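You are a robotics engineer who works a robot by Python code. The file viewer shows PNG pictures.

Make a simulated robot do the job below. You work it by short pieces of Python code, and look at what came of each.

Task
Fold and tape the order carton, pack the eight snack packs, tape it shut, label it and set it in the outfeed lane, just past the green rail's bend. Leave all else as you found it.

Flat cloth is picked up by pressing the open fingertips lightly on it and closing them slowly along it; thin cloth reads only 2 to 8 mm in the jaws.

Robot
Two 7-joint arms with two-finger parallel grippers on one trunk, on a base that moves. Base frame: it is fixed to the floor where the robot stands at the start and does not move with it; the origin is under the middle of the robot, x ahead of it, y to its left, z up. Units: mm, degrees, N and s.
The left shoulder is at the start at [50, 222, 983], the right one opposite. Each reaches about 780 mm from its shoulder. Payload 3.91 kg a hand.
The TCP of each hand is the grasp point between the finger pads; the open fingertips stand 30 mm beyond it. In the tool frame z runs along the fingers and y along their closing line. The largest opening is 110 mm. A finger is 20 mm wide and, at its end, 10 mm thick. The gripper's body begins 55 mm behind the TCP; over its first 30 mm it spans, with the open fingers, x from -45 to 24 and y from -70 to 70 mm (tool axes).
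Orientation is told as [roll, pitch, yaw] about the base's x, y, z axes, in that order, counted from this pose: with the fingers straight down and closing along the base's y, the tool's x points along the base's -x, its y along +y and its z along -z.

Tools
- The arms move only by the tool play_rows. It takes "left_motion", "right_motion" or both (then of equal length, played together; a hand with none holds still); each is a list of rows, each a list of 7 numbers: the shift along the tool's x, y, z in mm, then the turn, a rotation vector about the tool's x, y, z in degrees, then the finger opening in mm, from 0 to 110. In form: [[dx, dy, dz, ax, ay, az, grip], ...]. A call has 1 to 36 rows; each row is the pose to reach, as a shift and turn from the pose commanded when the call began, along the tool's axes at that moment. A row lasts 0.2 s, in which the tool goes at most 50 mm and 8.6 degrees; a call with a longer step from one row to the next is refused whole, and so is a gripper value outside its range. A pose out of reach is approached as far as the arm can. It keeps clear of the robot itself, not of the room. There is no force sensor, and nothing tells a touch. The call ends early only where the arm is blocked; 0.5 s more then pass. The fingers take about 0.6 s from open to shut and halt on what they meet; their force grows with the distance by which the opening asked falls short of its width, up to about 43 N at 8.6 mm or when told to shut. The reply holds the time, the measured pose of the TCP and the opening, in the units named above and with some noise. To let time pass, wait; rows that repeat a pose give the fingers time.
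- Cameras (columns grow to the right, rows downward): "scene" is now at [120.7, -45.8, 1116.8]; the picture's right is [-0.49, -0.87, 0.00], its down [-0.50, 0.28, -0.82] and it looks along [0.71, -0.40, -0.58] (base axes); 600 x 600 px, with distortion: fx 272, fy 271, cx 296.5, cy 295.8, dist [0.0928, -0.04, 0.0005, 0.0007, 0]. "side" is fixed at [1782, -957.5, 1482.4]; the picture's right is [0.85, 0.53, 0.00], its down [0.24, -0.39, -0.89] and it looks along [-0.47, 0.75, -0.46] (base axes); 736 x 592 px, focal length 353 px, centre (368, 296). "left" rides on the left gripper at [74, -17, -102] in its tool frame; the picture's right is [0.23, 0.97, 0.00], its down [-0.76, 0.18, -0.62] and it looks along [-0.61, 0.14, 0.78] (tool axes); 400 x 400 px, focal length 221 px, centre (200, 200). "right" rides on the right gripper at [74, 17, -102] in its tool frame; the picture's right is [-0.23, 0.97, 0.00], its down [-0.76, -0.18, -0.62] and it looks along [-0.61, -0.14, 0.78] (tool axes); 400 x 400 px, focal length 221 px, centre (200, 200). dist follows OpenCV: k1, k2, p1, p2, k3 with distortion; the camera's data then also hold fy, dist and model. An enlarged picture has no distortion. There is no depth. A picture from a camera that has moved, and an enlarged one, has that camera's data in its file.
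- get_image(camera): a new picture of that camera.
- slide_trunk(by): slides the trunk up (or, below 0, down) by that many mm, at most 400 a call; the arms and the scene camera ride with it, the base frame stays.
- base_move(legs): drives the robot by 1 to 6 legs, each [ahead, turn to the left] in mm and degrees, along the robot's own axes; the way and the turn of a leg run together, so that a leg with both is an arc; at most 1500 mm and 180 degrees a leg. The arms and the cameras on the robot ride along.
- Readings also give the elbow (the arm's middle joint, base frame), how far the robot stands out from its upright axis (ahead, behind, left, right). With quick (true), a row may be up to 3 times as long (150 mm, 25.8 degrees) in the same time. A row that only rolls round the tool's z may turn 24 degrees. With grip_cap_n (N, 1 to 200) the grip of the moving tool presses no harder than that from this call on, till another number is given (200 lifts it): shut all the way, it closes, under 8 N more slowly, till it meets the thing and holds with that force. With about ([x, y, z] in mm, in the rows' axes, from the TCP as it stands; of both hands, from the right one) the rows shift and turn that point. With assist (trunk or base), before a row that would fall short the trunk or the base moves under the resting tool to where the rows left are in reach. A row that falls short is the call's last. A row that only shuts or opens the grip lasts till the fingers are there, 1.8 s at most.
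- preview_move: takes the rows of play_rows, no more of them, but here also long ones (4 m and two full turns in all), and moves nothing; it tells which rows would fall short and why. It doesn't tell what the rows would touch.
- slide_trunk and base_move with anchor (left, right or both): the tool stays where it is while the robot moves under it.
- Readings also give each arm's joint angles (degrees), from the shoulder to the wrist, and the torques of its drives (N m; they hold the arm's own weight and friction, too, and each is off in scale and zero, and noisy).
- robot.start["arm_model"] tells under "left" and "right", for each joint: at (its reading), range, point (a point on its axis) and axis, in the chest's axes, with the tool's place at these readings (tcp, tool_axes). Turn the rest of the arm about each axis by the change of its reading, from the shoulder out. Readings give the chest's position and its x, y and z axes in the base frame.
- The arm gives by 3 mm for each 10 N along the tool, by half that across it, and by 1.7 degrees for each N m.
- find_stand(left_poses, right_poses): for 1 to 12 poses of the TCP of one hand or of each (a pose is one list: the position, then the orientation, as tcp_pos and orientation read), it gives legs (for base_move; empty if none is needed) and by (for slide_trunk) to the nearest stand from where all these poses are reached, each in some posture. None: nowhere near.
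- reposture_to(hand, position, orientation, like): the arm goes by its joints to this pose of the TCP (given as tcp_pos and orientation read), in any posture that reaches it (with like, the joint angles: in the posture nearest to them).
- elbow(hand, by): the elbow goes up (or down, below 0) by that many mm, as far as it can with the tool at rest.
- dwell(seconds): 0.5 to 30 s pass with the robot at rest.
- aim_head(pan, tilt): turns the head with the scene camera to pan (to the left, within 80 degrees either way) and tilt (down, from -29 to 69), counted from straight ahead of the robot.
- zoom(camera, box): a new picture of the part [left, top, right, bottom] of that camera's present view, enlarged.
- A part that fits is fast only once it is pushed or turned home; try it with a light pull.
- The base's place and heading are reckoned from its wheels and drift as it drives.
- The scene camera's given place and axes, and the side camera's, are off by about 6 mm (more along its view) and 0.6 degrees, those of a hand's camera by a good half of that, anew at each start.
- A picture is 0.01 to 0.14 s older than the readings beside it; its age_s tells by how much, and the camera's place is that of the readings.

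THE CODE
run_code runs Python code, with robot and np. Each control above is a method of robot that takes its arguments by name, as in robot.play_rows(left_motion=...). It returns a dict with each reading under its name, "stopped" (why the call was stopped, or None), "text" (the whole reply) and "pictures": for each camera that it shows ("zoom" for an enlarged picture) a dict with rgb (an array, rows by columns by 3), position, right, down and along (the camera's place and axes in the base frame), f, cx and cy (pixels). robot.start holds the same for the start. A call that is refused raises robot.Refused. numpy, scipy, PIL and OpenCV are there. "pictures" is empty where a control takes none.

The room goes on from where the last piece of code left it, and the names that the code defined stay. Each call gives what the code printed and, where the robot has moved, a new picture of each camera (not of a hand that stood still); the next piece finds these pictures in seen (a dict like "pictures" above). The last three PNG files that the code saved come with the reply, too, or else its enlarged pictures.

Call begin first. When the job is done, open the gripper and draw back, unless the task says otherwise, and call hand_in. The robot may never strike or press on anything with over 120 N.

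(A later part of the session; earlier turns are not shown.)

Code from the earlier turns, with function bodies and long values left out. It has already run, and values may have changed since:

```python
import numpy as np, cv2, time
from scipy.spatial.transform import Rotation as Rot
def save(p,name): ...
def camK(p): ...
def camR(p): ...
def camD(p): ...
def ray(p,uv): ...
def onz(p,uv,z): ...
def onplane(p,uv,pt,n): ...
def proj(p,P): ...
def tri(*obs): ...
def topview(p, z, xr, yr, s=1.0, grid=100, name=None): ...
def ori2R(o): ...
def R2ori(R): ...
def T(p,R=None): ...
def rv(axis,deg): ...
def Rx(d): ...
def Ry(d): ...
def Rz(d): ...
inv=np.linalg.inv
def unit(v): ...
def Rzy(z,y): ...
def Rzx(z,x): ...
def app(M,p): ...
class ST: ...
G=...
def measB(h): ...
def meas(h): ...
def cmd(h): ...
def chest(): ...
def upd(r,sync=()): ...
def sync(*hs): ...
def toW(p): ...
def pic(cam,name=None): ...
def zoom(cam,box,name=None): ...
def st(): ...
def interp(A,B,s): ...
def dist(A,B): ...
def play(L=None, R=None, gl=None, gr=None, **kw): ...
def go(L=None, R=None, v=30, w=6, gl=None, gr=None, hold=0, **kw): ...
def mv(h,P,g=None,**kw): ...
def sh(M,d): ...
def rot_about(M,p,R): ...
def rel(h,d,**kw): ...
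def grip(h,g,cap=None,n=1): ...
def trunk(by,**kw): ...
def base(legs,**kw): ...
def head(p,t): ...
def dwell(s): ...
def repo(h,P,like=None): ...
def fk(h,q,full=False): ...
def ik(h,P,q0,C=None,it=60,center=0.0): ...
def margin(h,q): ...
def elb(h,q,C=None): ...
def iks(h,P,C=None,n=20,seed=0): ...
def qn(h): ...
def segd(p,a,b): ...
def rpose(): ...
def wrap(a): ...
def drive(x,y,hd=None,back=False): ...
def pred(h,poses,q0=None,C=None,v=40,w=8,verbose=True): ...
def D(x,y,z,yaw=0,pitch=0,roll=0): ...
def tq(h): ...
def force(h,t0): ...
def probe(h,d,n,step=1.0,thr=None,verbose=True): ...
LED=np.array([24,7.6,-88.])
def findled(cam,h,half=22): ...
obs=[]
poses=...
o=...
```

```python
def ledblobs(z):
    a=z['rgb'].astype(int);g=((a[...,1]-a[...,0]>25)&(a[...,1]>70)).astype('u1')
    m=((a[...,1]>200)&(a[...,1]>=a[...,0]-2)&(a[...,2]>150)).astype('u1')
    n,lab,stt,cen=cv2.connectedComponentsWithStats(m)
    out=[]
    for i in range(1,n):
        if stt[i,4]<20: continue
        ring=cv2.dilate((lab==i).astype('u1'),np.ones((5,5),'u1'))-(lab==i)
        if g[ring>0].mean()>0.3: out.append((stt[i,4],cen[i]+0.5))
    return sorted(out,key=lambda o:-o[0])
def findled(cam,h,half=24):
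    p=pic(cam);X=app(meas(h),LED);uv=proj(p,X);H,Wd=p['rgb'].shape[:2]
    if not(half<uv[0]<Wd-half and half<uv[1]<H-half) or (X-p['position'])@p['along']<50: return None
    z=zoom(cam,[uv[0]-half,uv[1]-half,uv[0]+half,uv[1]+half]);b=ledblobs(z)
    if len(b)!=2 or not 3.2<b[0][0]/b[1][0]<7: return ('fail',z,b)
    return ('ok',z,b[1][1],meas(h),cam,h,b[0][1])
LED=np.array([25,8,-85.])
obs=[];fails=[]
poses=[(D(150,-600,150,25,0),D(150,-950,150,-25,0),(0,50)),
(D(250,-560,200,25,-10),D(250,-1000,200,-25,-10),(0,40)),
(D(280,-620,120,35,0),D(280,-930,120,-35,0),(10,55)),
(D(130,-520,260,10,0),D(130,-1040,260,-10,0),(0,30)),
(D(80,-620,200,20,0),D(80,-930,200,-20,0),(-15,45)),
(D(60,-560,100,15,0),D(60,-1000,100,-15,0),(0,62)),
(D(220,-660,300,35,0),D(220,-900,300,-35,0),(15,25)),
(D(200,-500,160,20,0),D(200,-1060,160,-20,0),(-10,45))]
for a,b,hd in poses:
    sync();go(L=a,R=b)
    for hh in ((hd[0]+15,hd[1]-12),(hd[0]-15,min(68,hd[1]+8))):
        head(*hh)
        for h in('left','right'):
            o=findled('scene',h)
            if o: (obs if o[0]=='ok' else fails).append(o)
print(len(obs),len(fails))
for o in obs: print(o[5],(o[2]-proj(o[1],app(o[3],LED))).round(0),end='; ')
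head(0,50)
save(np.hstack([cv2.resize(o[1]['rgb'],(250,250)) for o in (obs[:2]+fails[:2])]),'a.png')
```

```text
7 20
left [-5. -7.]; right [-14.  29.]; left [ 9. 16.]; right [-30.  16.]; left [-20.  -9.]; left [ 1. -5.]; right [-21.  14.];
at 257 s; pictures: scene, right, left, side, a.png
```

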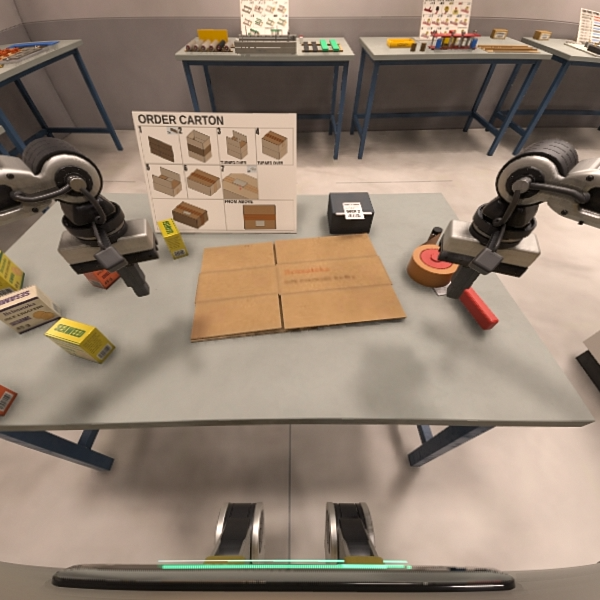

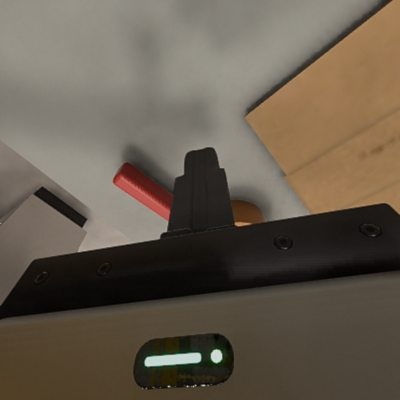

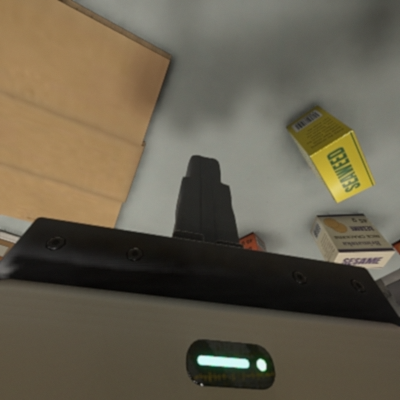

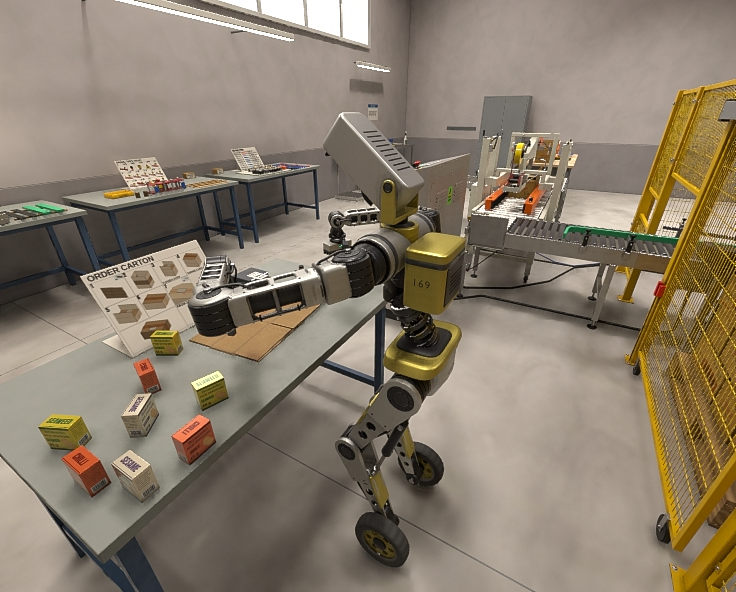

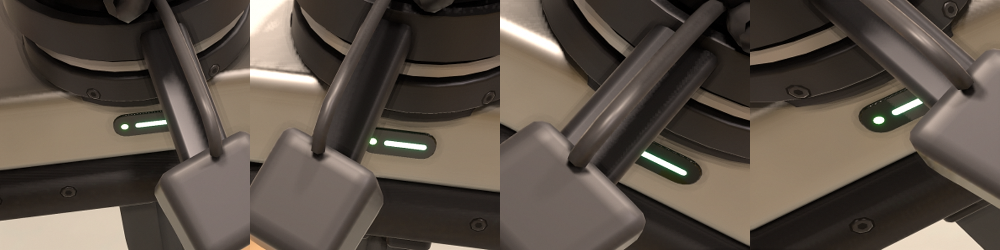

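```python
print([ (len(f[2]),[int(b[0]) for b in f[2]]) for f in fails])
allp=[o[1] for o in obs]+[f[1] for f in fails]
ims=[cv2.resize(p['rgb'][200:420,190:410],(130,130)) for p in allp]
while len(ims)%7: ims.append(np.zeros((130,130,3),'u1'))
save(np.vstack([np.hstack(ims[i:i+7]) for i in range(0,len(ims),7)]),'a.png')
```

```text
[(1, [1457]), (2, [1079, 364]), (1, [597]), (1, [1325]), (2, [992, 317]), (1, [895]), (0, []), (1, [1190]), (1, [943]), (1, [1509]), (1, [370]), (1, [527]), (1, [1501]), (1, [274]), (0, []), (0, []), (0, []), (0, []), (0, []), (0, [])]
at 257 s; pictures: a.png
```

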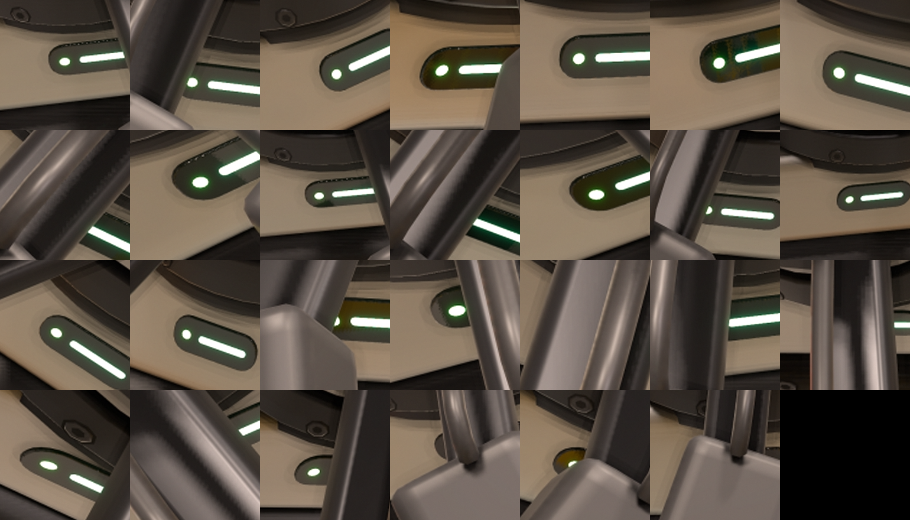

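```python
def ledblobs(z):
    a=z['rgb'].astype(int);g=((a[...,1]-a[...,0]>10)).astype('u1')
    m=((a[...,1]>200)&(a[...,1]>=a[...,0]-2)&(a[...,2]>150)).astype('u1')
    n,lab,stt,cen=cv2.connectedComponentsWithStats(m)
    out=[]
    for i in range(1,n):
        if stt[i,4]<20: continue
        ring=cv2.dilate((lab==i).astype('u1'),np.ones((7,7),'u1'))-(lab==i)
        if g[ring>0].mean()>0.75 and max(stt[i,2:4])<40 and stt[i,4]>0.65*stt[i,2]*stt[i,3]: out.append((stt[i,4],cen[i]+0.5))
    return out
def findled(cam,h,half=24):
    p=pic(cam);X=app(meas(h),LED);uv=proj(p,X);H,Wd=p['rgb'].shape[:2]
    if not(half<uv[0]<Wd-half and half<uv[1]<H-half) or (X-p['position'])@p['along']<50: return None
    z=zoom(cam,[uv[0]-half,uv[1]-half,uv[0]+half,uv[1]+half]);b=ledblobs(z)
    if len(b)!=1: return None
    return ('ok',z,b[0][1],meas(h),cam,h)
poses=[(D(150,-600,220,-45,0),D(150,-950,220,-25,0),(0,40)),
(D(250,-560,200,-30,0),D(250,-1000,200,-25,0),(0,40)),
(D(280,-620,120,-35,0),D(280,-930,120,-35,0),(10,55)),
(D(130,-520,260,-10,0),D(130,-1040,260,-20,0),(0,30)),
(D(60,-560,120,-25,0),D(60,-1000,120,-40,0),(0,58)),
(D(220,-660,300,-35,0),D(220,-920,300,-35,0),(15,25)),
(D(200,-500,160,-10,0),D(200,-1060,160,-10,0),(-10,45))]
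for a,b,hd in poses:
    sync();go(L=a,R=b)
    for hh in ((hd[0]+18,hd[1]-14),(hd[0]-18,min(68,hd[1]+10))):
        head(*hh)
        for h in('left','right'):
            o=findled('scene',h)
            if o: obs.append(o)
print(len(obs))
from scipy.optimize import least_squares
def corr(p,x):
    q=dict(p);Rc=camR(p);q['position']=np.array(p['position'])+Rc@x[:3]
    Rn=Rc@Rot.from_rotvec(np.radians(x[3:6])).as_matrix();q['right'],q['down'],q['along']=Rn.T;return q
def res(x):
    r=[]
    for o in obs:
        q=corr(o[1],x[:6]);X=app(o[3],x[6:9]);dd=(X-q['position'])@q['along']
        r+=list((proj(q,X)-o[2])*dd/q['f'])
    return np.r_[r,x[:3]/6,x[3:6]/0.6]
s=least_squares(res,np.r_[np.zeros(6),LED],loss='soft_l1');print(s.x,np.sqrt(np.diag(inv(s.jac.T@s.jac))),np.std(res(np.r_[np.zeros(6),LED])[:-6]),np.std(s.fun[:-6]))
head(0,50);sync();go(L=D(100,-600,150),R=D(100,-950,150),gl=60,gr=60,grip_cap_n=200,hold=3);st()
FL=zoom('left',[130,120,280,270],'a.png');FR=zoom('right',[120,120,270,270],'b.png');ML=meas('left');MR=meas('right')
```

```text
15
[  4.74  -1.09  -4.14   0.16  -0.25  -0.17  24.07   6.08 -86.68] [1.98 2.43 1.17 0.22 0.23 0.11 0.67 1.14 2.04] 1.9017546139802832 0.6780713815675808
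left pos [  99.  -600.2  149.7] z [ 0.  0. -1.] y [-0.  1. -0.] w 60.3 err [-1.  -0.2 -0.3] aerr [ 0.  -0.1  0.1] q [  77.   52.  -88.  124. -101.   88. -108.]
right pos [  99.  -950.6  150.7] z [-0.  0. -1.] y [-0.  1.  0.] w 60.2 err [-1.  -0.6  0.7] aerr [0.2 0.  0.1] q [  78.   52.  -88.  124. -101.   88. -107.]
chest [-249.2 -776.8  398.1] hd 0.3 t 294.1
at 294 s; pictures: scene, right, left, side, a.png, b.png
```

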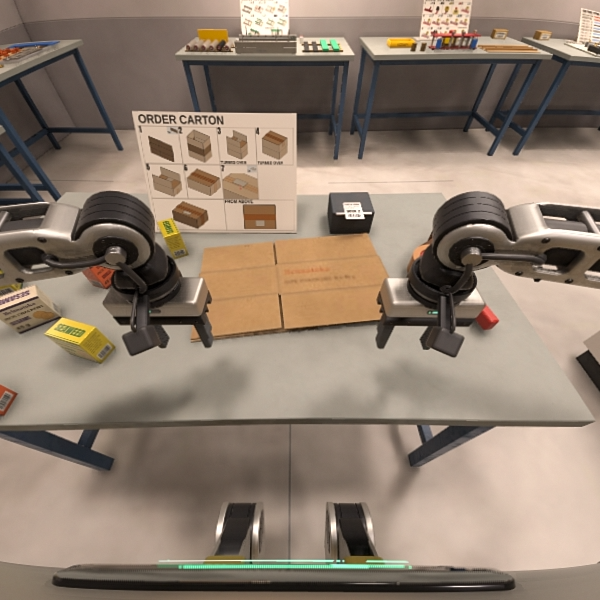

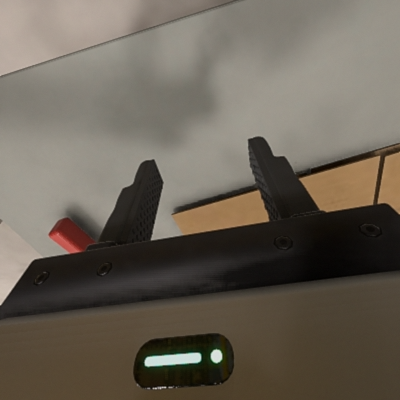

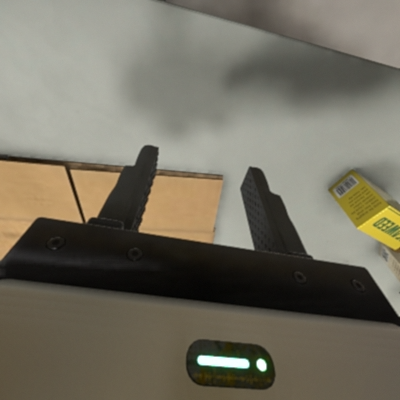

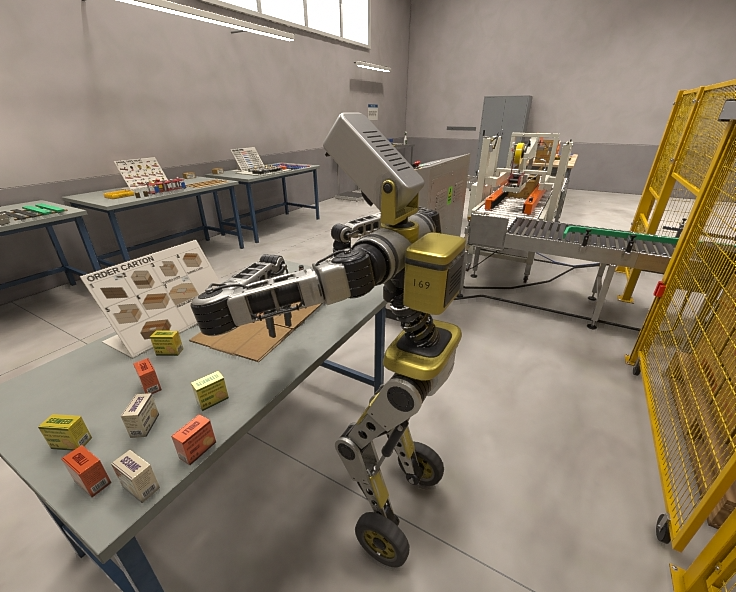

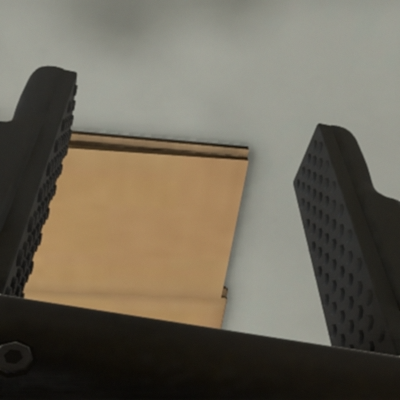

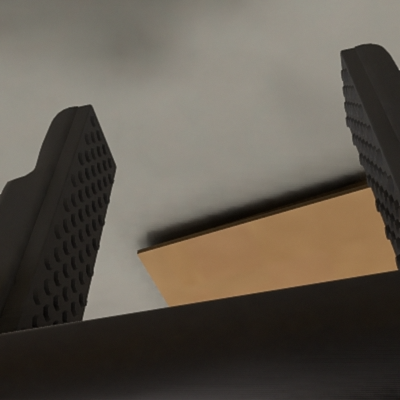

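```python
G.cal={'scene':s.x[:6].copy(),'side':np.zeros(6)}
LED=s.x[6:9].copy()
S=robot.start
def fithand(h,Z,M,zp,fp,led):
    p0=S['pictures'][h];M0=T(S[h+'_tcp_pos'],ori2R(S[h+'_orientation']))
    def rs_(x):
        r=[]
        q=corr(Z,x)
        for uv,X in zp: r+=list((proj(q,app(M,X))-uv)*140/q['f']/0.5)
        q=corr(p0,x)
        for uv,X in fp: r+=list((proj(q,app(M0,X))-uv)*140/q['f']/0.7)
        r+=list((proj(q,app(M0,LED))-led)*45/q['f']/1.5)
        return np.r_[r,x[:3]/3.5,x[3:]/0.35]
    s=least_squares(rs_,np.zeros(6));print(h,s.x,s.fun.round(1));return s.x
G.cal['left']=fithand('left',FL,ML,[((77,72),(10,-30.15,30)),((319,123),(10,30.15,30)),((293,182),(-10,30.15,30))],[((120,140),(10,-55,30)),((120,168),(-10,-55,30)),((283,174),(10,55,30)),((273,193),(-10,55,30))],(261.7,365.3))
G.cal['right']=fithand('right',FR,MR,[((91,104),(10,-30.1,30)),((116,166),(-10,-30.1,30)),((340,52),(10,30.1,30))],[((119,167),(10,-55,30)),((131,188),(-10,-55,30)),((290,131),(10,55,30)),((289,156),(-10,55,30))],(216.5,356.3))
def pic(cam,name=None):
    p=corr(toW(robot.get_image(camera=cam)['pictures'][cam]),G.cal[cam])
    if name: save(p,name)
    return p
def zoom(cam,box,name=None):
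    z=robot.zoom(camera=cam,box=[int(b) for b in box])['pictures']['zoom'];p=corr(toW(z),G.cal[cam])
    if name: save(p,name)
    return p
z=robot.zoom(camera='scene',box=[100,100,200,200])['pictures']['zoom'];p=robot.get_image(camera='scene')['pictures']['scene']
print({k:v for k,v in z.items() if k!='rgb'});print({k:v for k,v in p.items() if k!='rgb'})
```

```text
left [-0.86 -1.2  -1.45 -0.05 -0.21  0.46] [ 1.1  0.3 -0.4 -0.4 -0.5  1.3 -0.1 -0.8 -0.1 -1.2  0.7 -1.5 -1.2  1.8  0.3  0.4 -0.2 -0.3 -0.4 -0.1 -0.6  1.3]
right [-2.45  2.03  3.52 -0.14  0.06  0.03] [-0.4 -2.6  0.4 -0.5 -1.  -3.3  1.3  1.   1.5  3.1 -0.8  0.7 -0.4  4.2 -0.   1.1 -0.7  0.6  1.  -0.4  0.2  0.1]
{'position': array([1350.4, -152.7, 1269. ]), 'right': array([0.02, 1.  , 0.  ]), 'down': array([ 0.77, -0.02, -0.64]), 'along': array([-0.64,  0.01, -0.77]), 'f': 1690.0, 'cx': 1175.9, 'cy': 1174.7, 'age_s': 0.081}
{'position': array([1350.4, -152.7, 1269. ]), 'right': array([0.02, 1.  , 0.  ]), 'down': array([ 0.77, -0.02, -0.64]), 'along': array([-0.64,  0.01, -0.77]), 'f': 272.0, 'cx': 296.5, 'cy': 295.8, 'fy': 271.0, 'dist': array([ 0.09, -0.04,  0.  ,  0.  ,  0.  ]), 'model': 'radial', 'age_s': 0.081}
at 294 s; pictures: 419_zoom.png
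```

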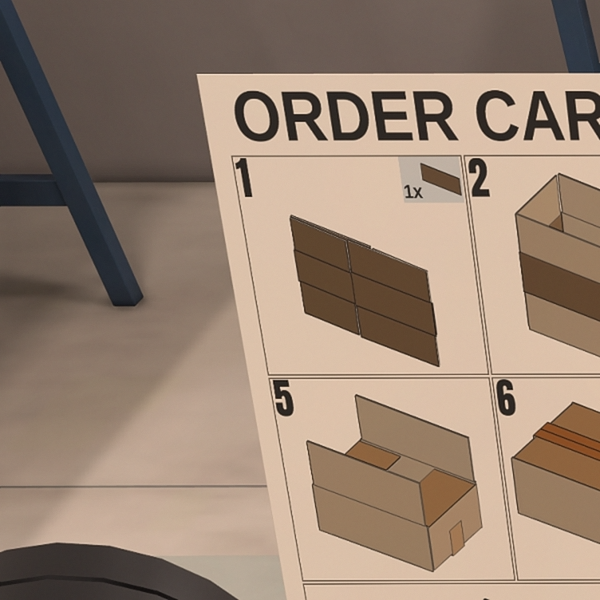

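```python
sync();go(L=D(100,-400,280),R=D(100,-1160,330),gl=0,gr=0)
Z1=zoom('scene',[130,130,600,600]);Zmap=Z1
topview(Z1,0,(-50,750),(-1340,-480),1.15,grid=50,name='a.png')
Z2=zoom('scene',[180,200,420,440])
topview(Z2,8,(130,560),(-1040,-490),1.8,grid=50,name='b.png')
```

```text
at 297 s; pictures: scene, right, left, side, a.png, b.png
```

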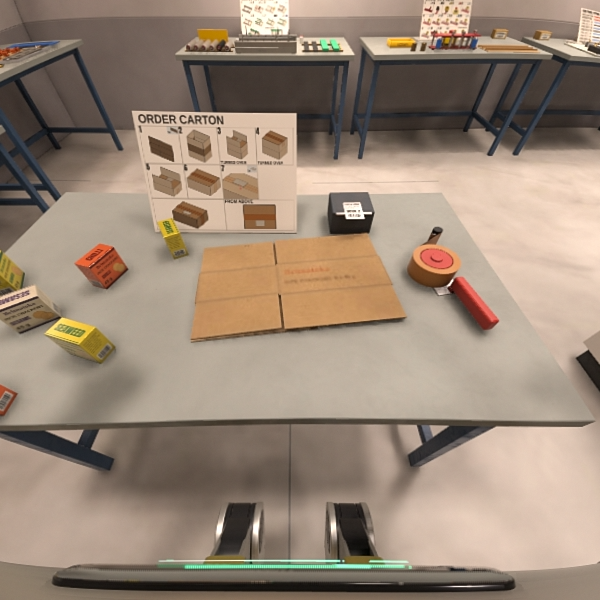

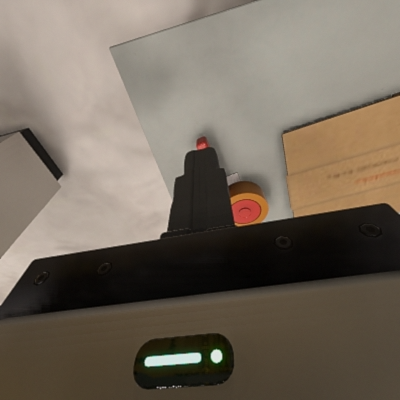

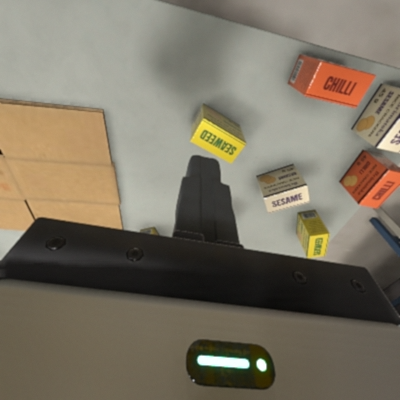

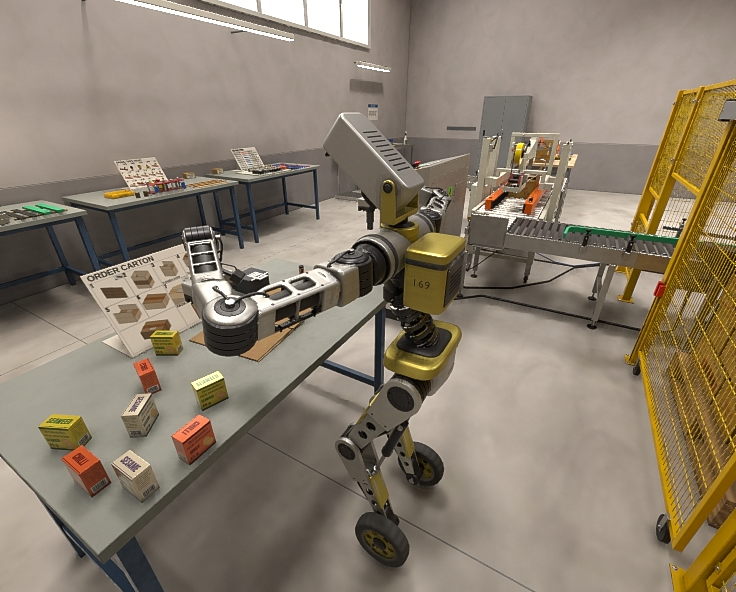

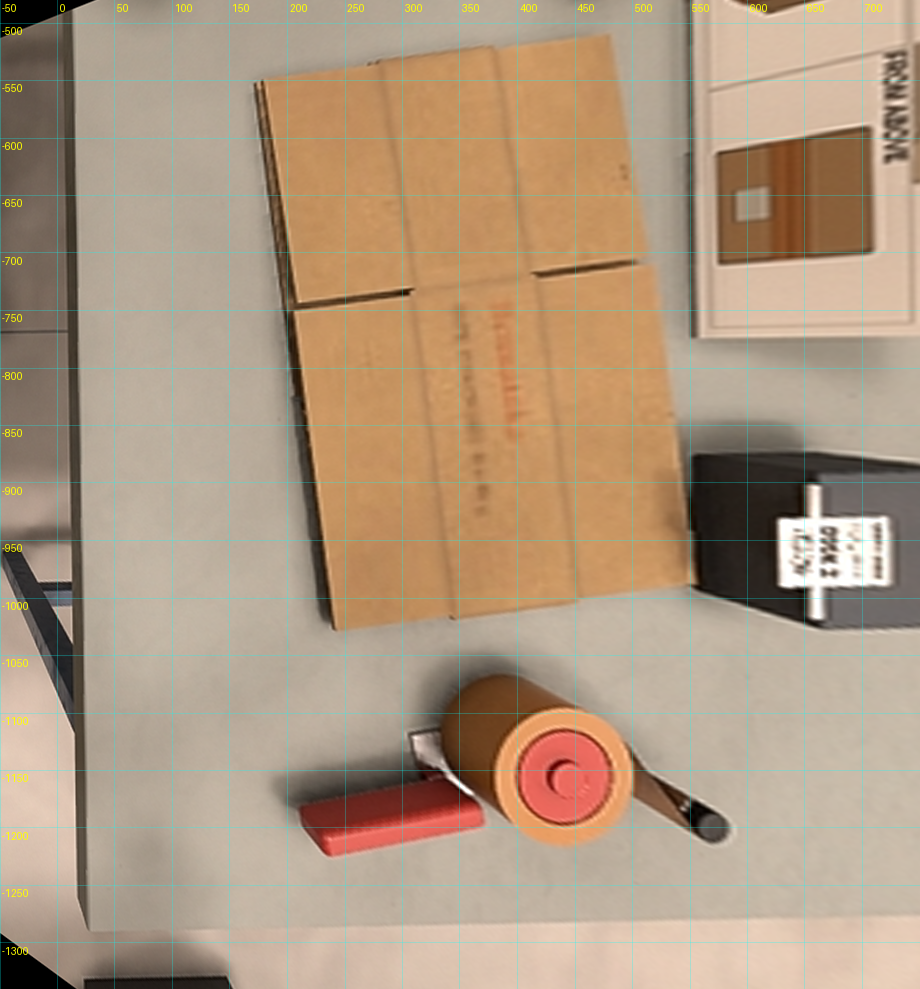

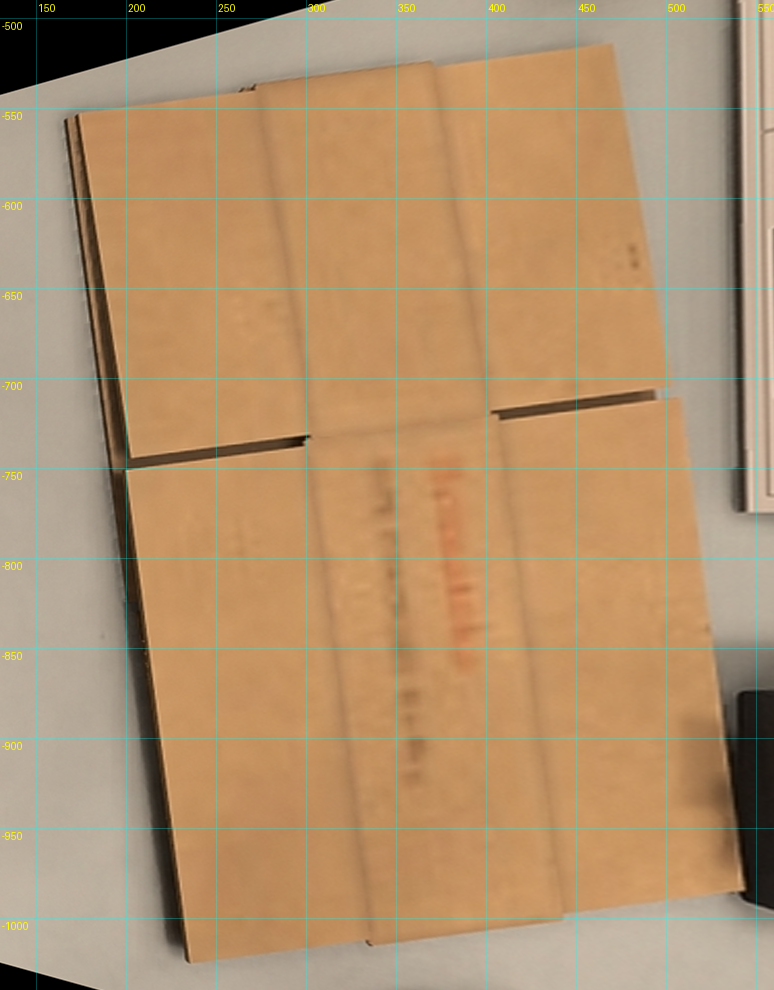

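```python
def setW(Mnew_in_old): G.W=G.W@Mnew_in_old
Mn=T([28,-1290,0],Rz(1.02))@T([0,1300,0]);Mi=inv(Mn)
Cf=Mi@T([169,-554,0],Rz(7.9))   # carton frame: x=v, -y=u
setW(Mn)
def reW(p,Mi):
    q=dict(p);q['position']=app(Mi,p['position'])
    for k in('right','down','along'): q[k]=Mi[:3,:3]@p[k]
    return q
Zmap=reW(Zmap,Mi)
print(Cf[:3,3],rpose())
a=app(Cf,[85,-50,0]);b=app(Cf,[85,-430,0]);print(a,b)
go(L=D(a[0],a[1],120,7),R=D(b[0],b[1],150,7));sync()
go(L=D(a[0],a[1],44,7),R=D(b[0],b[1],44,7),v=15);sync()
probe('left',[0,0,-1],10,1.5,thr=4);probe('right',[0,0,-1],10,1.5,thr=4)
zl=cmd('left')[2,3];zr=cmd('right')[2,3]
go(L=D(50,-600,zl,0),R=D(50,-980,zr,0),v=10);st()
go(L=sh(cmd('left'),[0,0,60]),R=sh(cmd('right'),[0,0,60]))
```

```text
[ 154.08 -566.63    0.  ] (np.float64(-270.4989713504599), np.float64(-784.0873174609949), np.float64(-0.5690037276150288))
[ 244.46 -606.08    0.  ] [ 289.98 -983.35    0.  ]
0 [ 244.4 -607.4   42.3] [ 244.3 -607.3   43.2] lag 0.0 F [0. 0. 0.]
1 [ 244.4 -607.4   40.8] [ 244.5 -608.4   40.1] lag -1.6 F [-0.5  0.7  0.4]
2 [ 244.4 -607.4   39.3] [ 244.1 -607.7   38.9] lag -1.3 F [ 0.4 -0.1 -1. ]
3 [ 244.4 -607.4   37.8] [ 244.1 -607.7   38.5] lag -0.2 F [ 0.4 -0.1 -1.5]
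4 [ 244.4 -607.4   36.3] [ 242.9 -607.6   38.6] lag 1.4 F [ 1.  -1.1 -6.3]
0 [ 291.3 -983.8   42.6] [ 289.9 -983.4   44.5] lag 0.0 F [0. 0. 0.]
1 [ 291.3 -983.8   41.1] [ 290.1 -983.4   44.4] lag 1.4 F [ 1.4  0.  -2.4]
2 [ 291.3 -983.8   39.6] [ 290.2 -983.4   44.4] lag 2.9 F [-1.5 -0.2 -2.7]
3 [ 291.3 -983.8   38.1] [ 290.1 -984.4   44.3] lag 4.3 F [ 0.9  0.6 -6.2]
left pos [  53.5 -600.7   40.2] z [ 0.01 -0.   -1.  ] y [-0.  1. -0.] w 0.0 err [ 3.5 -0.7  3.9] aerr [-0.1 -0.3  0.2] q [  62.   53.  -95.  122. -120.   76. -105.]
right pos [  52.2 -979.7   43.1] z [ 0.02  0.   -1.  ] y [0. 1. 0.] w 0.0 err [2.2 0.3 5. ] aerr [ 0.1 -0.9 -0.3] q [  62.   54.  -94.  122. -119.   76. -109.]
chest [-269.3 -782.4  397.9] hd -0.7 t 311.0
at 312 s; pictures: scene, right, left, side
```

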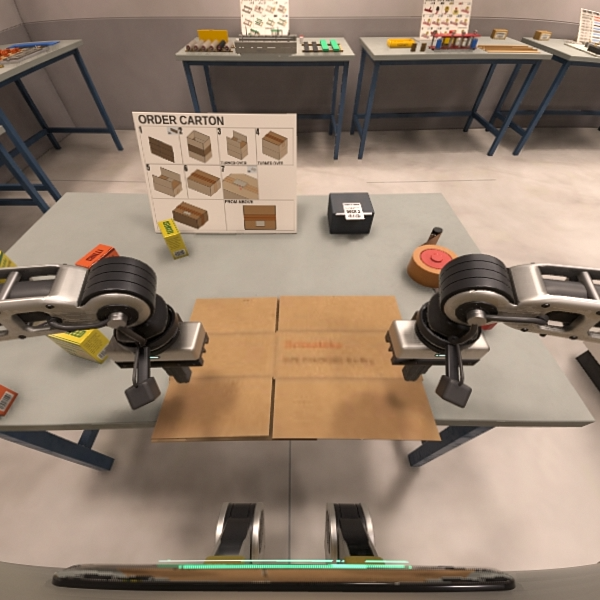

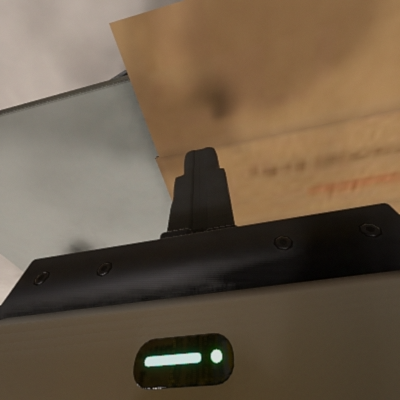

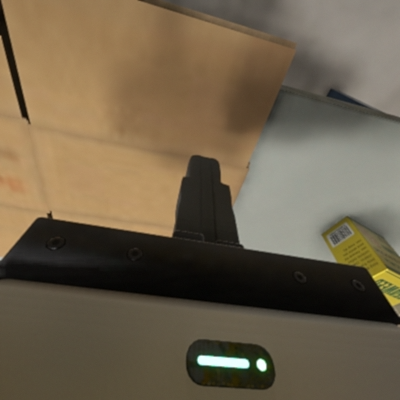

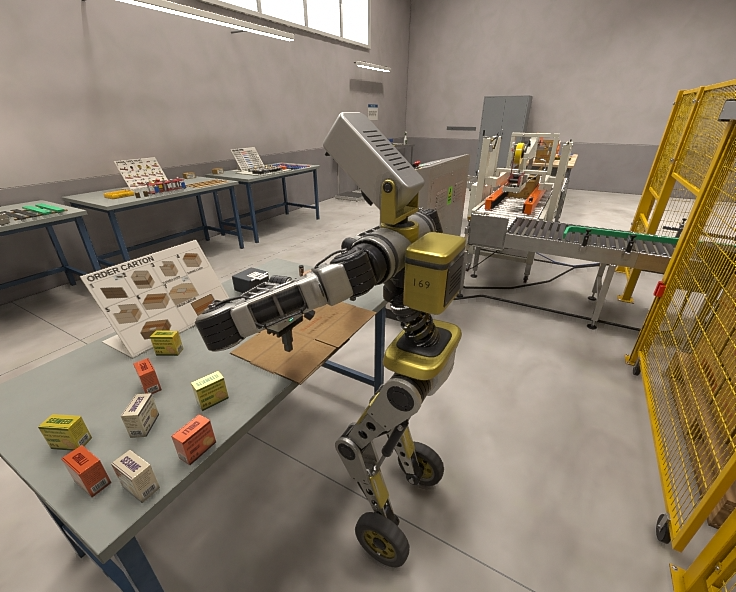

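```python
sync();go(L=D(130,-600,60),R=D(130,-980,65));sync();go(L=D(130,-600,45),R=D(130,-980,50),v=10);sync()
probe('left',[0,0,-1],10,1.5,thr=3.5);probe('right',[0,0,-1],10,1.5,thr=3.5)
go(L=sh(cmd('left'),[-78,0,0]),R=sh(cmd('right'),[-78,0,0]),v=10)
go(L=sh(cmd('left'),[0,0,60]),R=sh(cmd('right'),[0,0,60]));sync()
go(L=D(100,-480,200),R=D(100,-1090,200))
base([[-300,0]]);print(rpose())
head(0,45)
Z2=zoom('scene',[130,130,470,470])
topview(Z2,8,(-160,260),(-1080,-500),1.7,grid=50,name='b.png')
```

```text
0 [ 129.7 -600.7   42.8] [ 129.9 -600.9   42. ] lag 0.0 F [0. 0. 0.]
1 [ 129.7 -600.7   41.3] [ 129.7 -600.    40.9] lag 0.4 F [ 0.1  0.5 -1.2]
2 [ 129.7 -600.7   39.8] [ 128.6 -599.8   41. ] lag 2.0 F [-0.4  0.9 -1. ]
3 [ 129.7 -600.7   38.3] [ 128.6 -599.8   40.9] lag 3.4 F [ 0.2  0.1 -4.1]
0 [ 132.1 -980.7   44.9] [ 131.1 -981.3   46.8] lag 0.0 F [0. 0. 0.]
1 [ 132.1 -980.7   43.4] [ 131.5 -980.3   45.9] lag 0.6 F [ 0.4 -0.3 -0.1]
2 [ 132.1 -980.7   41.9] [ 132.5 -980.5   44.8] lag 1.0 F [-0.2 -0.2 -0.7]
3 [ 132.1 -980.7   40.4] [ 132.5 -980.5   44.7] lag 2.4 F [ 0.9  0.7 -5. ]
(np.float64(-571.4666766941873), np.float64(-778.1762820075812), np.float64(-0.7690037276150418))
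at 326 s; pictures: scene, right, left, side, b.png
```

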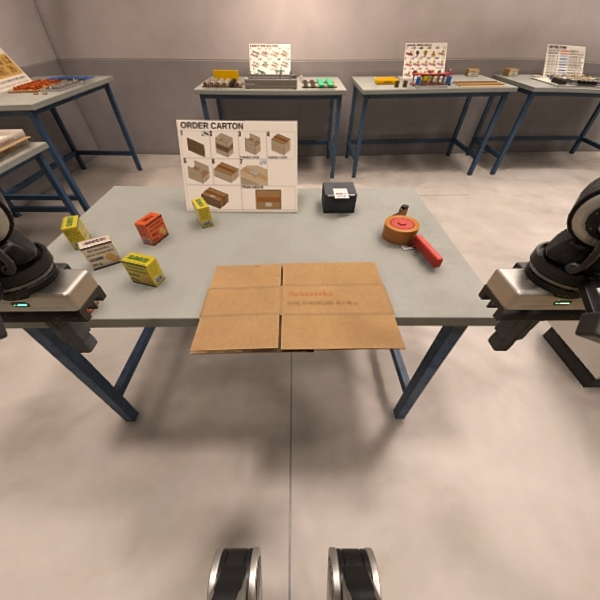

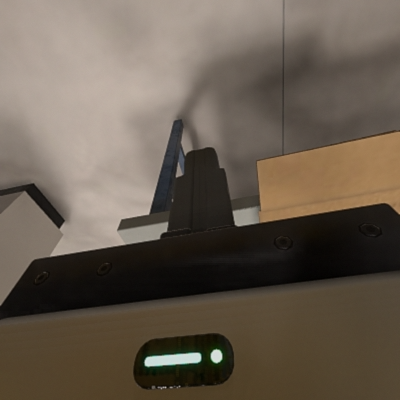

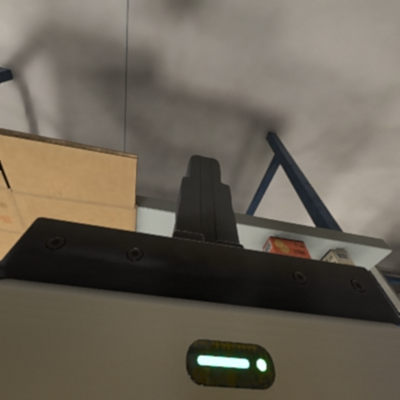

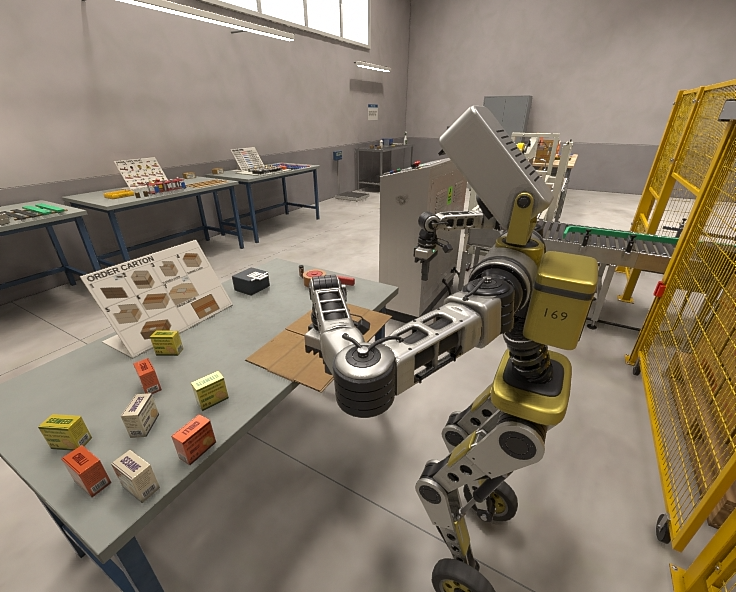

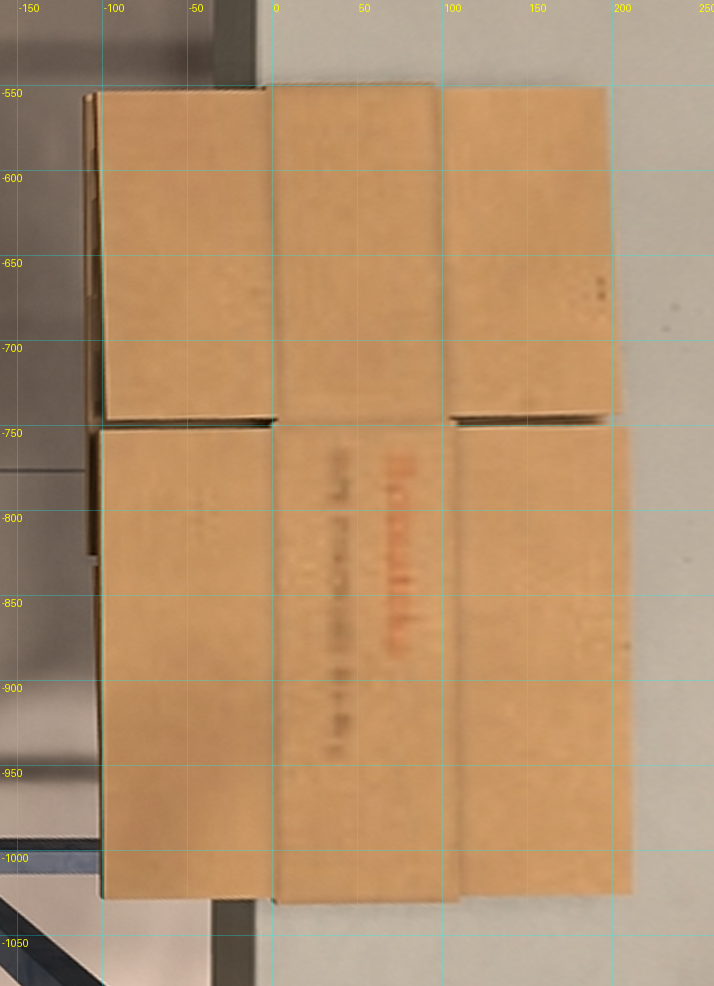

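```python
def Hh(h,x,y,z,pitch=0):
    # level gripper pointing +x, pitch>0 tips it down; camera outward
    zz=Ry(pitch)@np.array([1.,0,0]);return T([x,y,z],Rzx(zz,[0,1 if h=='left' else -1,0]))
def plan(h,poses,C=None,n=16,show=4):
    out=[]
    for q in iks(h,poses[0],C,n=n):
        qe,w,mm=pred(h,poses,q,C,verbose=False);out.append((w>2,-mm,q,qe,w))
    out.sort(key=lambda o:(o[0],o[1]))
    for o in out[:show]: print(h,'start',o[2].round(0),'elb',elb(h,o[2],C).round(0),'end',o[3].round(0),'err %.0f margin %.0f'%(o[4],-o[1]))
    return out
for zc in (300,398):
    C=chest();C[2,3]=zc;print(zc)
    plan('right',[Hh('right',-160,-900,10),Hh('right',-80,-930,10),Hh('right',-100,-930,150,30),D(-150,-930,300,90),D(-150,-930,300,180),D(-150,-930,300,225)],C)
    plan('left',[Hh('left',-160,-650,10),Hh('left',-80,-650,10),Hh('left',-100,-650,150,30),D(-150,-650,300,-90),D(-150,-650,300,0),D(-150,-650,300,45)],C)
```

```text
300
right start [ 16.  37. -74. 114. -66. -72.   7.] elb [ -449. -1166.    62.] end [ 110.   36.  -81.   95.  109. -109. -162.] err 0 margin 6
right start [ -6.  26. -46. 114. -77. -50.  -1.] elb [ -539. -1118.    25.] end [ 105.   35.  -74.   95.  106. -113. -160.] err 0 margin 2
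right start [ -28.  -17.  -10.  114.    7.    2. -116.] elb [-637. -912.   40.] end [ 103.   34.  -71.   95.  104. -115. -160.] err 250 margin 0
right start [-28. -19.  -8. 114. -46.   3. -65.] elb [-637. -900.   44.] end [ 103.   34.  -71.   95.  104. -115. -160.] err 250 margin 0
left start [ 16.  40. -73. 115. -66. -72.   9.] elb [-445. -384.   69.] end [ 111.   34.  -82.   95.  110. -108.  111.] err 0 margin 7
left start [ -8.  28. -45. 115. -77. -50.   0.] elb [-538. -432.   31.] end [ 103.   33.  -70.   95.  104. -115.  113.] err 0 margin 0
left start [ -28.  -16.   -8.  115.    9.    2. -116.] elb [-637. -639.   39.] end [  83.  -23.   33.  105. -113. -115.  -19.] err 255 margin 0
left start [-29. -18.  -6. 115. -50.   3. -59.] elb [-637. -652.   43.] end [  83.  -23.   33.  105. -113. -115.  -19.] err 255 margin 0
398
right start [ 15.  30. -78.  92. -76. -70.  25.] elb [ -451. -1136.   141.] end [  92.   38.  -75.  104.   96. -105. -159.] err 0 margin 10
right start [ -6.  20. -46.  92. -97. -48.  23.] elb [ -542. -1089.   113.] end [  85.   36.  -65.  104.   91. -112. -158.] err 0 margin 3
right start [ -20.   -4.  -16.   92.   35.   23. -132.] elb [-608. -977.  113.] end [  81.   35.  -61.  104.   89. -115. -158.] err 222 margin 0
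right start [ -22.   -8.  -11.   92.   19.   21. -120.] elb [-612. -954.  118.] end [  81.   35.  -61.  104.   89. -115. -158.] err 222 margin 0
left start [ 14.  33. -77.  93. -76. -71.  26.] elb [-448. -415.  146.] end [  91.   37.  -74.  104.   95. -106.  114.] err 0 margin 9
left start [ -3.  25. -52.  93. -91. -54.  24.] elb [-520. -446.  122.] end [  83.   34.  -64.  104.   90. -113.  115.] err 0 margin 2
left start [ -21.   -0.  -17.   93.   42.   25. -135.] elb [-606. -564.  113.] end [  61.  -23.   21.  110.  -94. -115.   -9.] err 230 margin 0
left start [ -22.   -7.  -10.   93.   20.   21. -119.] elb [-613. -598.  118.] end [  61.  -23.   21.  110.  -94. -115.   -9.] err 230 margin 0
at 326 s; pictures: none, as the robot has not moved
```

```python
repo('right',D(-170,-1020,260,90),like=[95,48,-85,112,100,-100,-22])
repo('left',D(-170,-540,260,-90),like=[95,48,-85,112,100,-100,-22]);st()
pred('right',[Hh('right',-170,-960,150,40),Hh('right',-170,-880,32)])
pred('left',[Hh('left',-170,-600,150,40),Hh('left',-170,-640,32)])
```

```text
left pos [-169.5 -540.8  259.7] z [ 0. -0. -1.] y [ 1. -0.  0.] w 0.0 err [0. 0. 0.] aerr [0. 0. 0.] q [ 95.  59. -86. 114.  96. -96. -35.]
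right pos [ -169.3 -1019.7   260.3] z [-0. -0. -1.] y [-1.  0.  0.] w 0.0 err [-0.1 -0.2  0.4] aerr [0. 0. 0.] q [ 72.  53. -57. 113. -94. 111. 146.]
chest [-569.8 -780.7  401.2] hd -0.6 t 337.2
right [  51.   56.  -81.  138. -164.   82.  172.] err 21.7 minmargin 0 elb [ -382. -1241.   289.]
right [  53.   41. -121.  133. -164.   90.  172.] err 207.8 minmargin 0 elb [ -343. -1189.   252.]
left [ 58.  58. -90. 139.   8. -81.  -1.] err 0.0 minmargin 5 elb [-367. -318.  309.]
left [  33.   37. -102.   99.  -63.  -87.   29.] err 0.0 minmargin 5 elb [-385. -398.  188.]
at 337 s; pictures: scene, right, left, side
```

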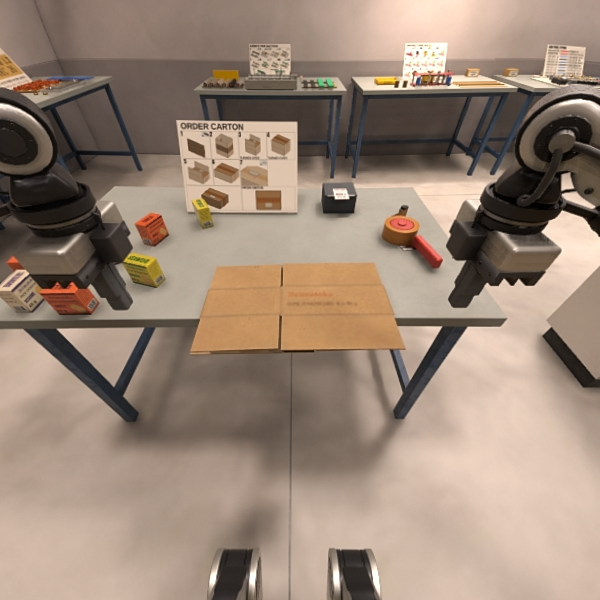

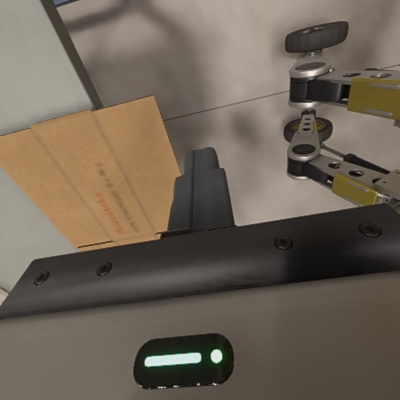

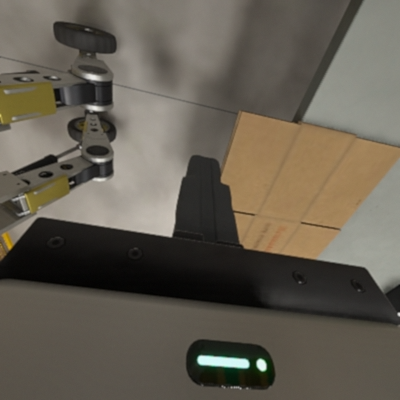

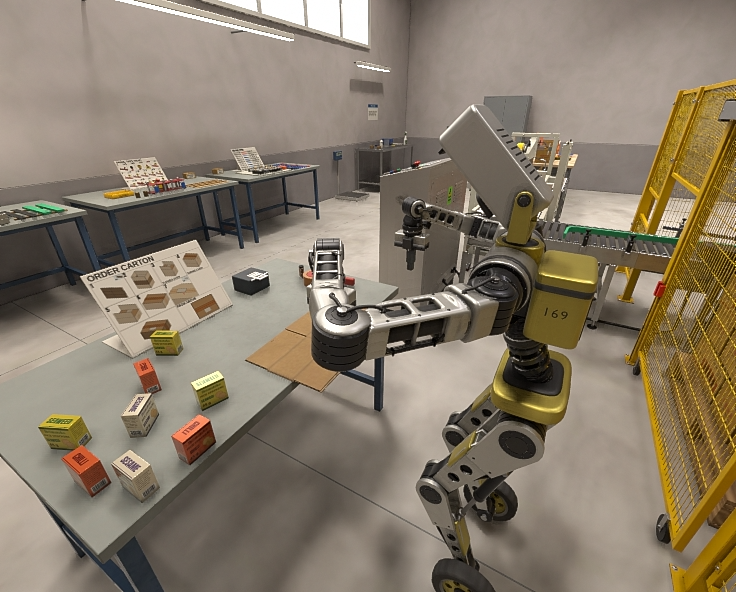

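```python
r=repo('right',D(-170,-1020,260,90),like=[95,59,-86,114,96,-96,-35]);print(r['text'][:300]);st()
```

```text
t: 343.2
left_tcp_pos: [1369.4, -397.3, 1019.4]
left_orientation: [0.1, -0.1, 89.2]
left_width: 0.0
left_joint angles: [98.6, 59.3, -89.9, 113.9, 97.1, -95.0, -34.7]
left_joint torques: [11.65, -0.06, 7.51, -0.02, -0.05, 0.08, -0.17]
left_elbow: [1545.3, -625.9, 1183.3]
right_tcp_pos: [1374.1, 83.4,
left pos [-169.6 -539.5  259.4] z [ 0. -0. -1.] y [ 1. -0.  0.] w 0.0 err [-0.   1.3 -0.3] aerr [0. 0. 0.] q [ 99.  59. -90. 114.  97. -95. -35.]
right pos [ -169.8 -1020.3   259.2] z [-0.  0. -1.] y [-1. -0.  0.] w 0.0 err [0. 0. 0.] aerr [0. 0. 0.] q [ 96.  57. -87. 113.  96. -96. -35.]
chest [-571.2 -779.4  396.6] hd -0.6 t 343.2
at 343 s; pictures: scene, side
```

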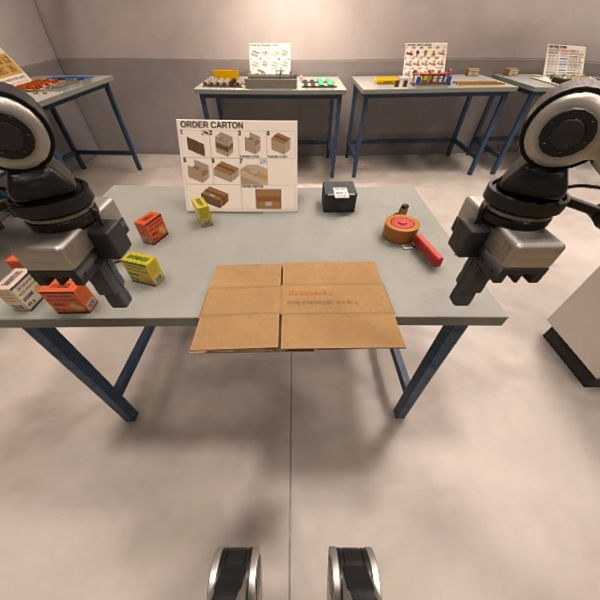

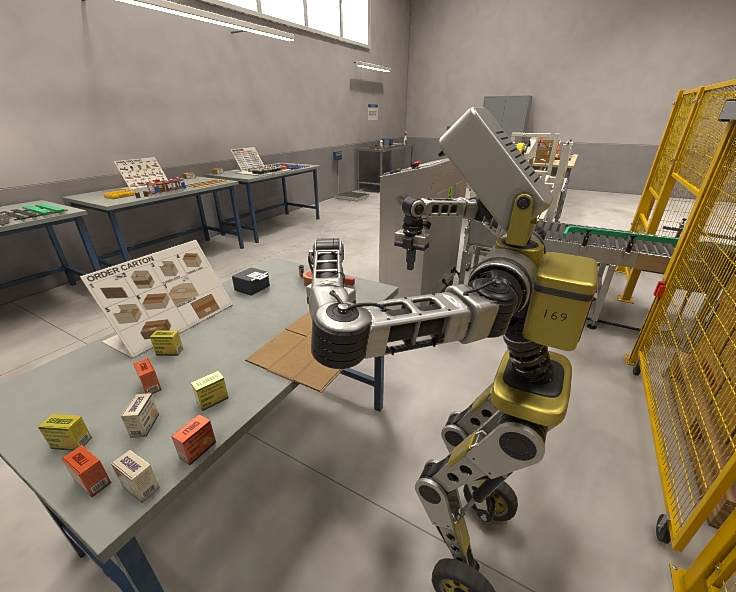

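```python
sync()
mv('right',[Hh('right',-170,-960,130,40),Hh('right',-175,-900,50,10),Hh('right',-160,-865,32)],g=40);st()
pr=pic('right');uv=proj(pr,[-104,-865,12]);print(uv)
ZR=zoom('right',[uv[0]-50,uv[1]-50,uv[0]+50,uv[1]+50],'a.png')
```

```text
left pos [-169.6 -539.6  259.5] z [ 0. -0. -1.] y [ 1. -0.  0.] w 0.0 err [ 0.  -0.1  0.1] aerr [0. 0. 0.] q [ 98.  59. -90. 114.  97. -95. -35.]
right pos [-159.5 -865.2   32.8] z [ 1.   -0.    0.01] y [ 0.01 -0.   -1.  ] w 40.2 err [ 0.5 -0.2  0.8] aerr [-0.  -0.4 -0.1] q [  44.   24. -115.   94.  -51.  -95.   30.]
chest [-571.3 -779.2  397.8] hd -0.6 t 346.9
[229.78 141.02]
at 347 s; pictures: scene, right, side, a.png
```

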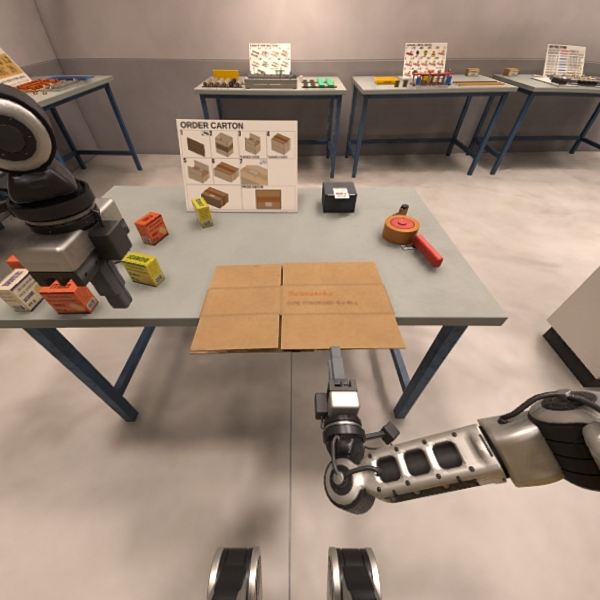

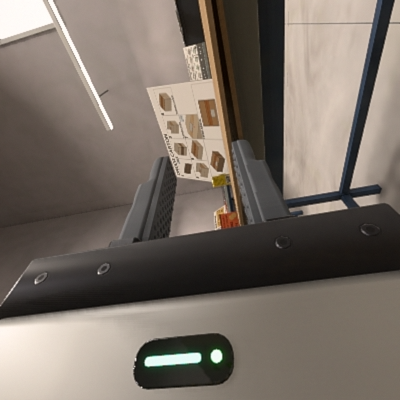

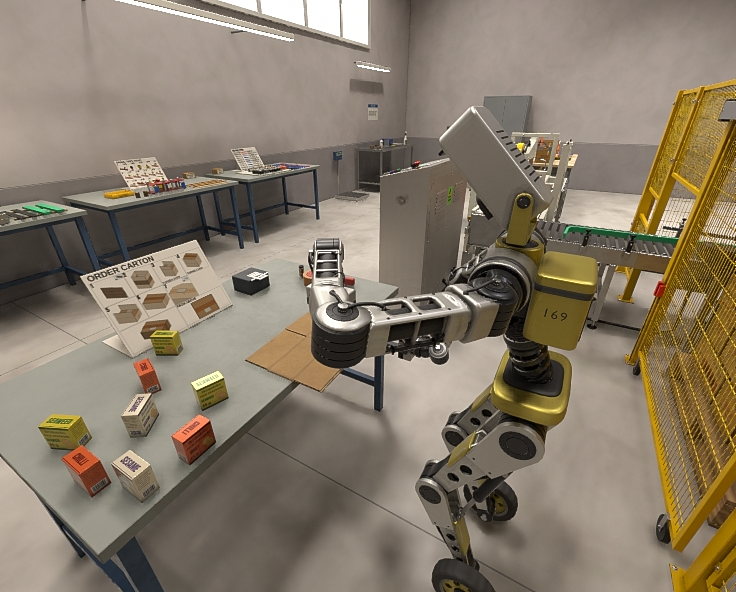

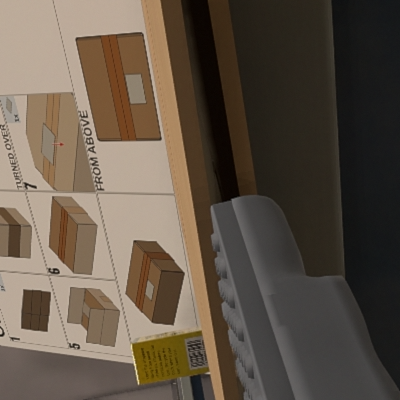

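```python
def planeview(p,o,eu,ev,ur,vr,s=2.0,grid=10,name=None,gain=1.0):
    M=T(o,np.array([unit(eu),unit(ev),np.cross(unit(eu),unit(ev))]).T)
    q=reW(p,inv(M))
    if gain!=1: q['rgb']=np.clip(255*(q['rgb']/255.)**(1/gain),0,255).astype('u1')
    return topview(q,0,ur,vr,s,grid,name)
planeview(ZR,[-104,0,0],[0,-1,0],[0,0,1],(810,920),(-15,40),8,10,'a.png',gain=1.6)
planeview(pr,[-104,0,0],[0,-1,0],[0,0,1],(700,960),(-30,60),3.5,10,'b.png',gain=1.6)
print(pr['position'])
```

```text
[-260.98 -937.19   17.74]
at 347 s; pictures: a.png, b.png
```

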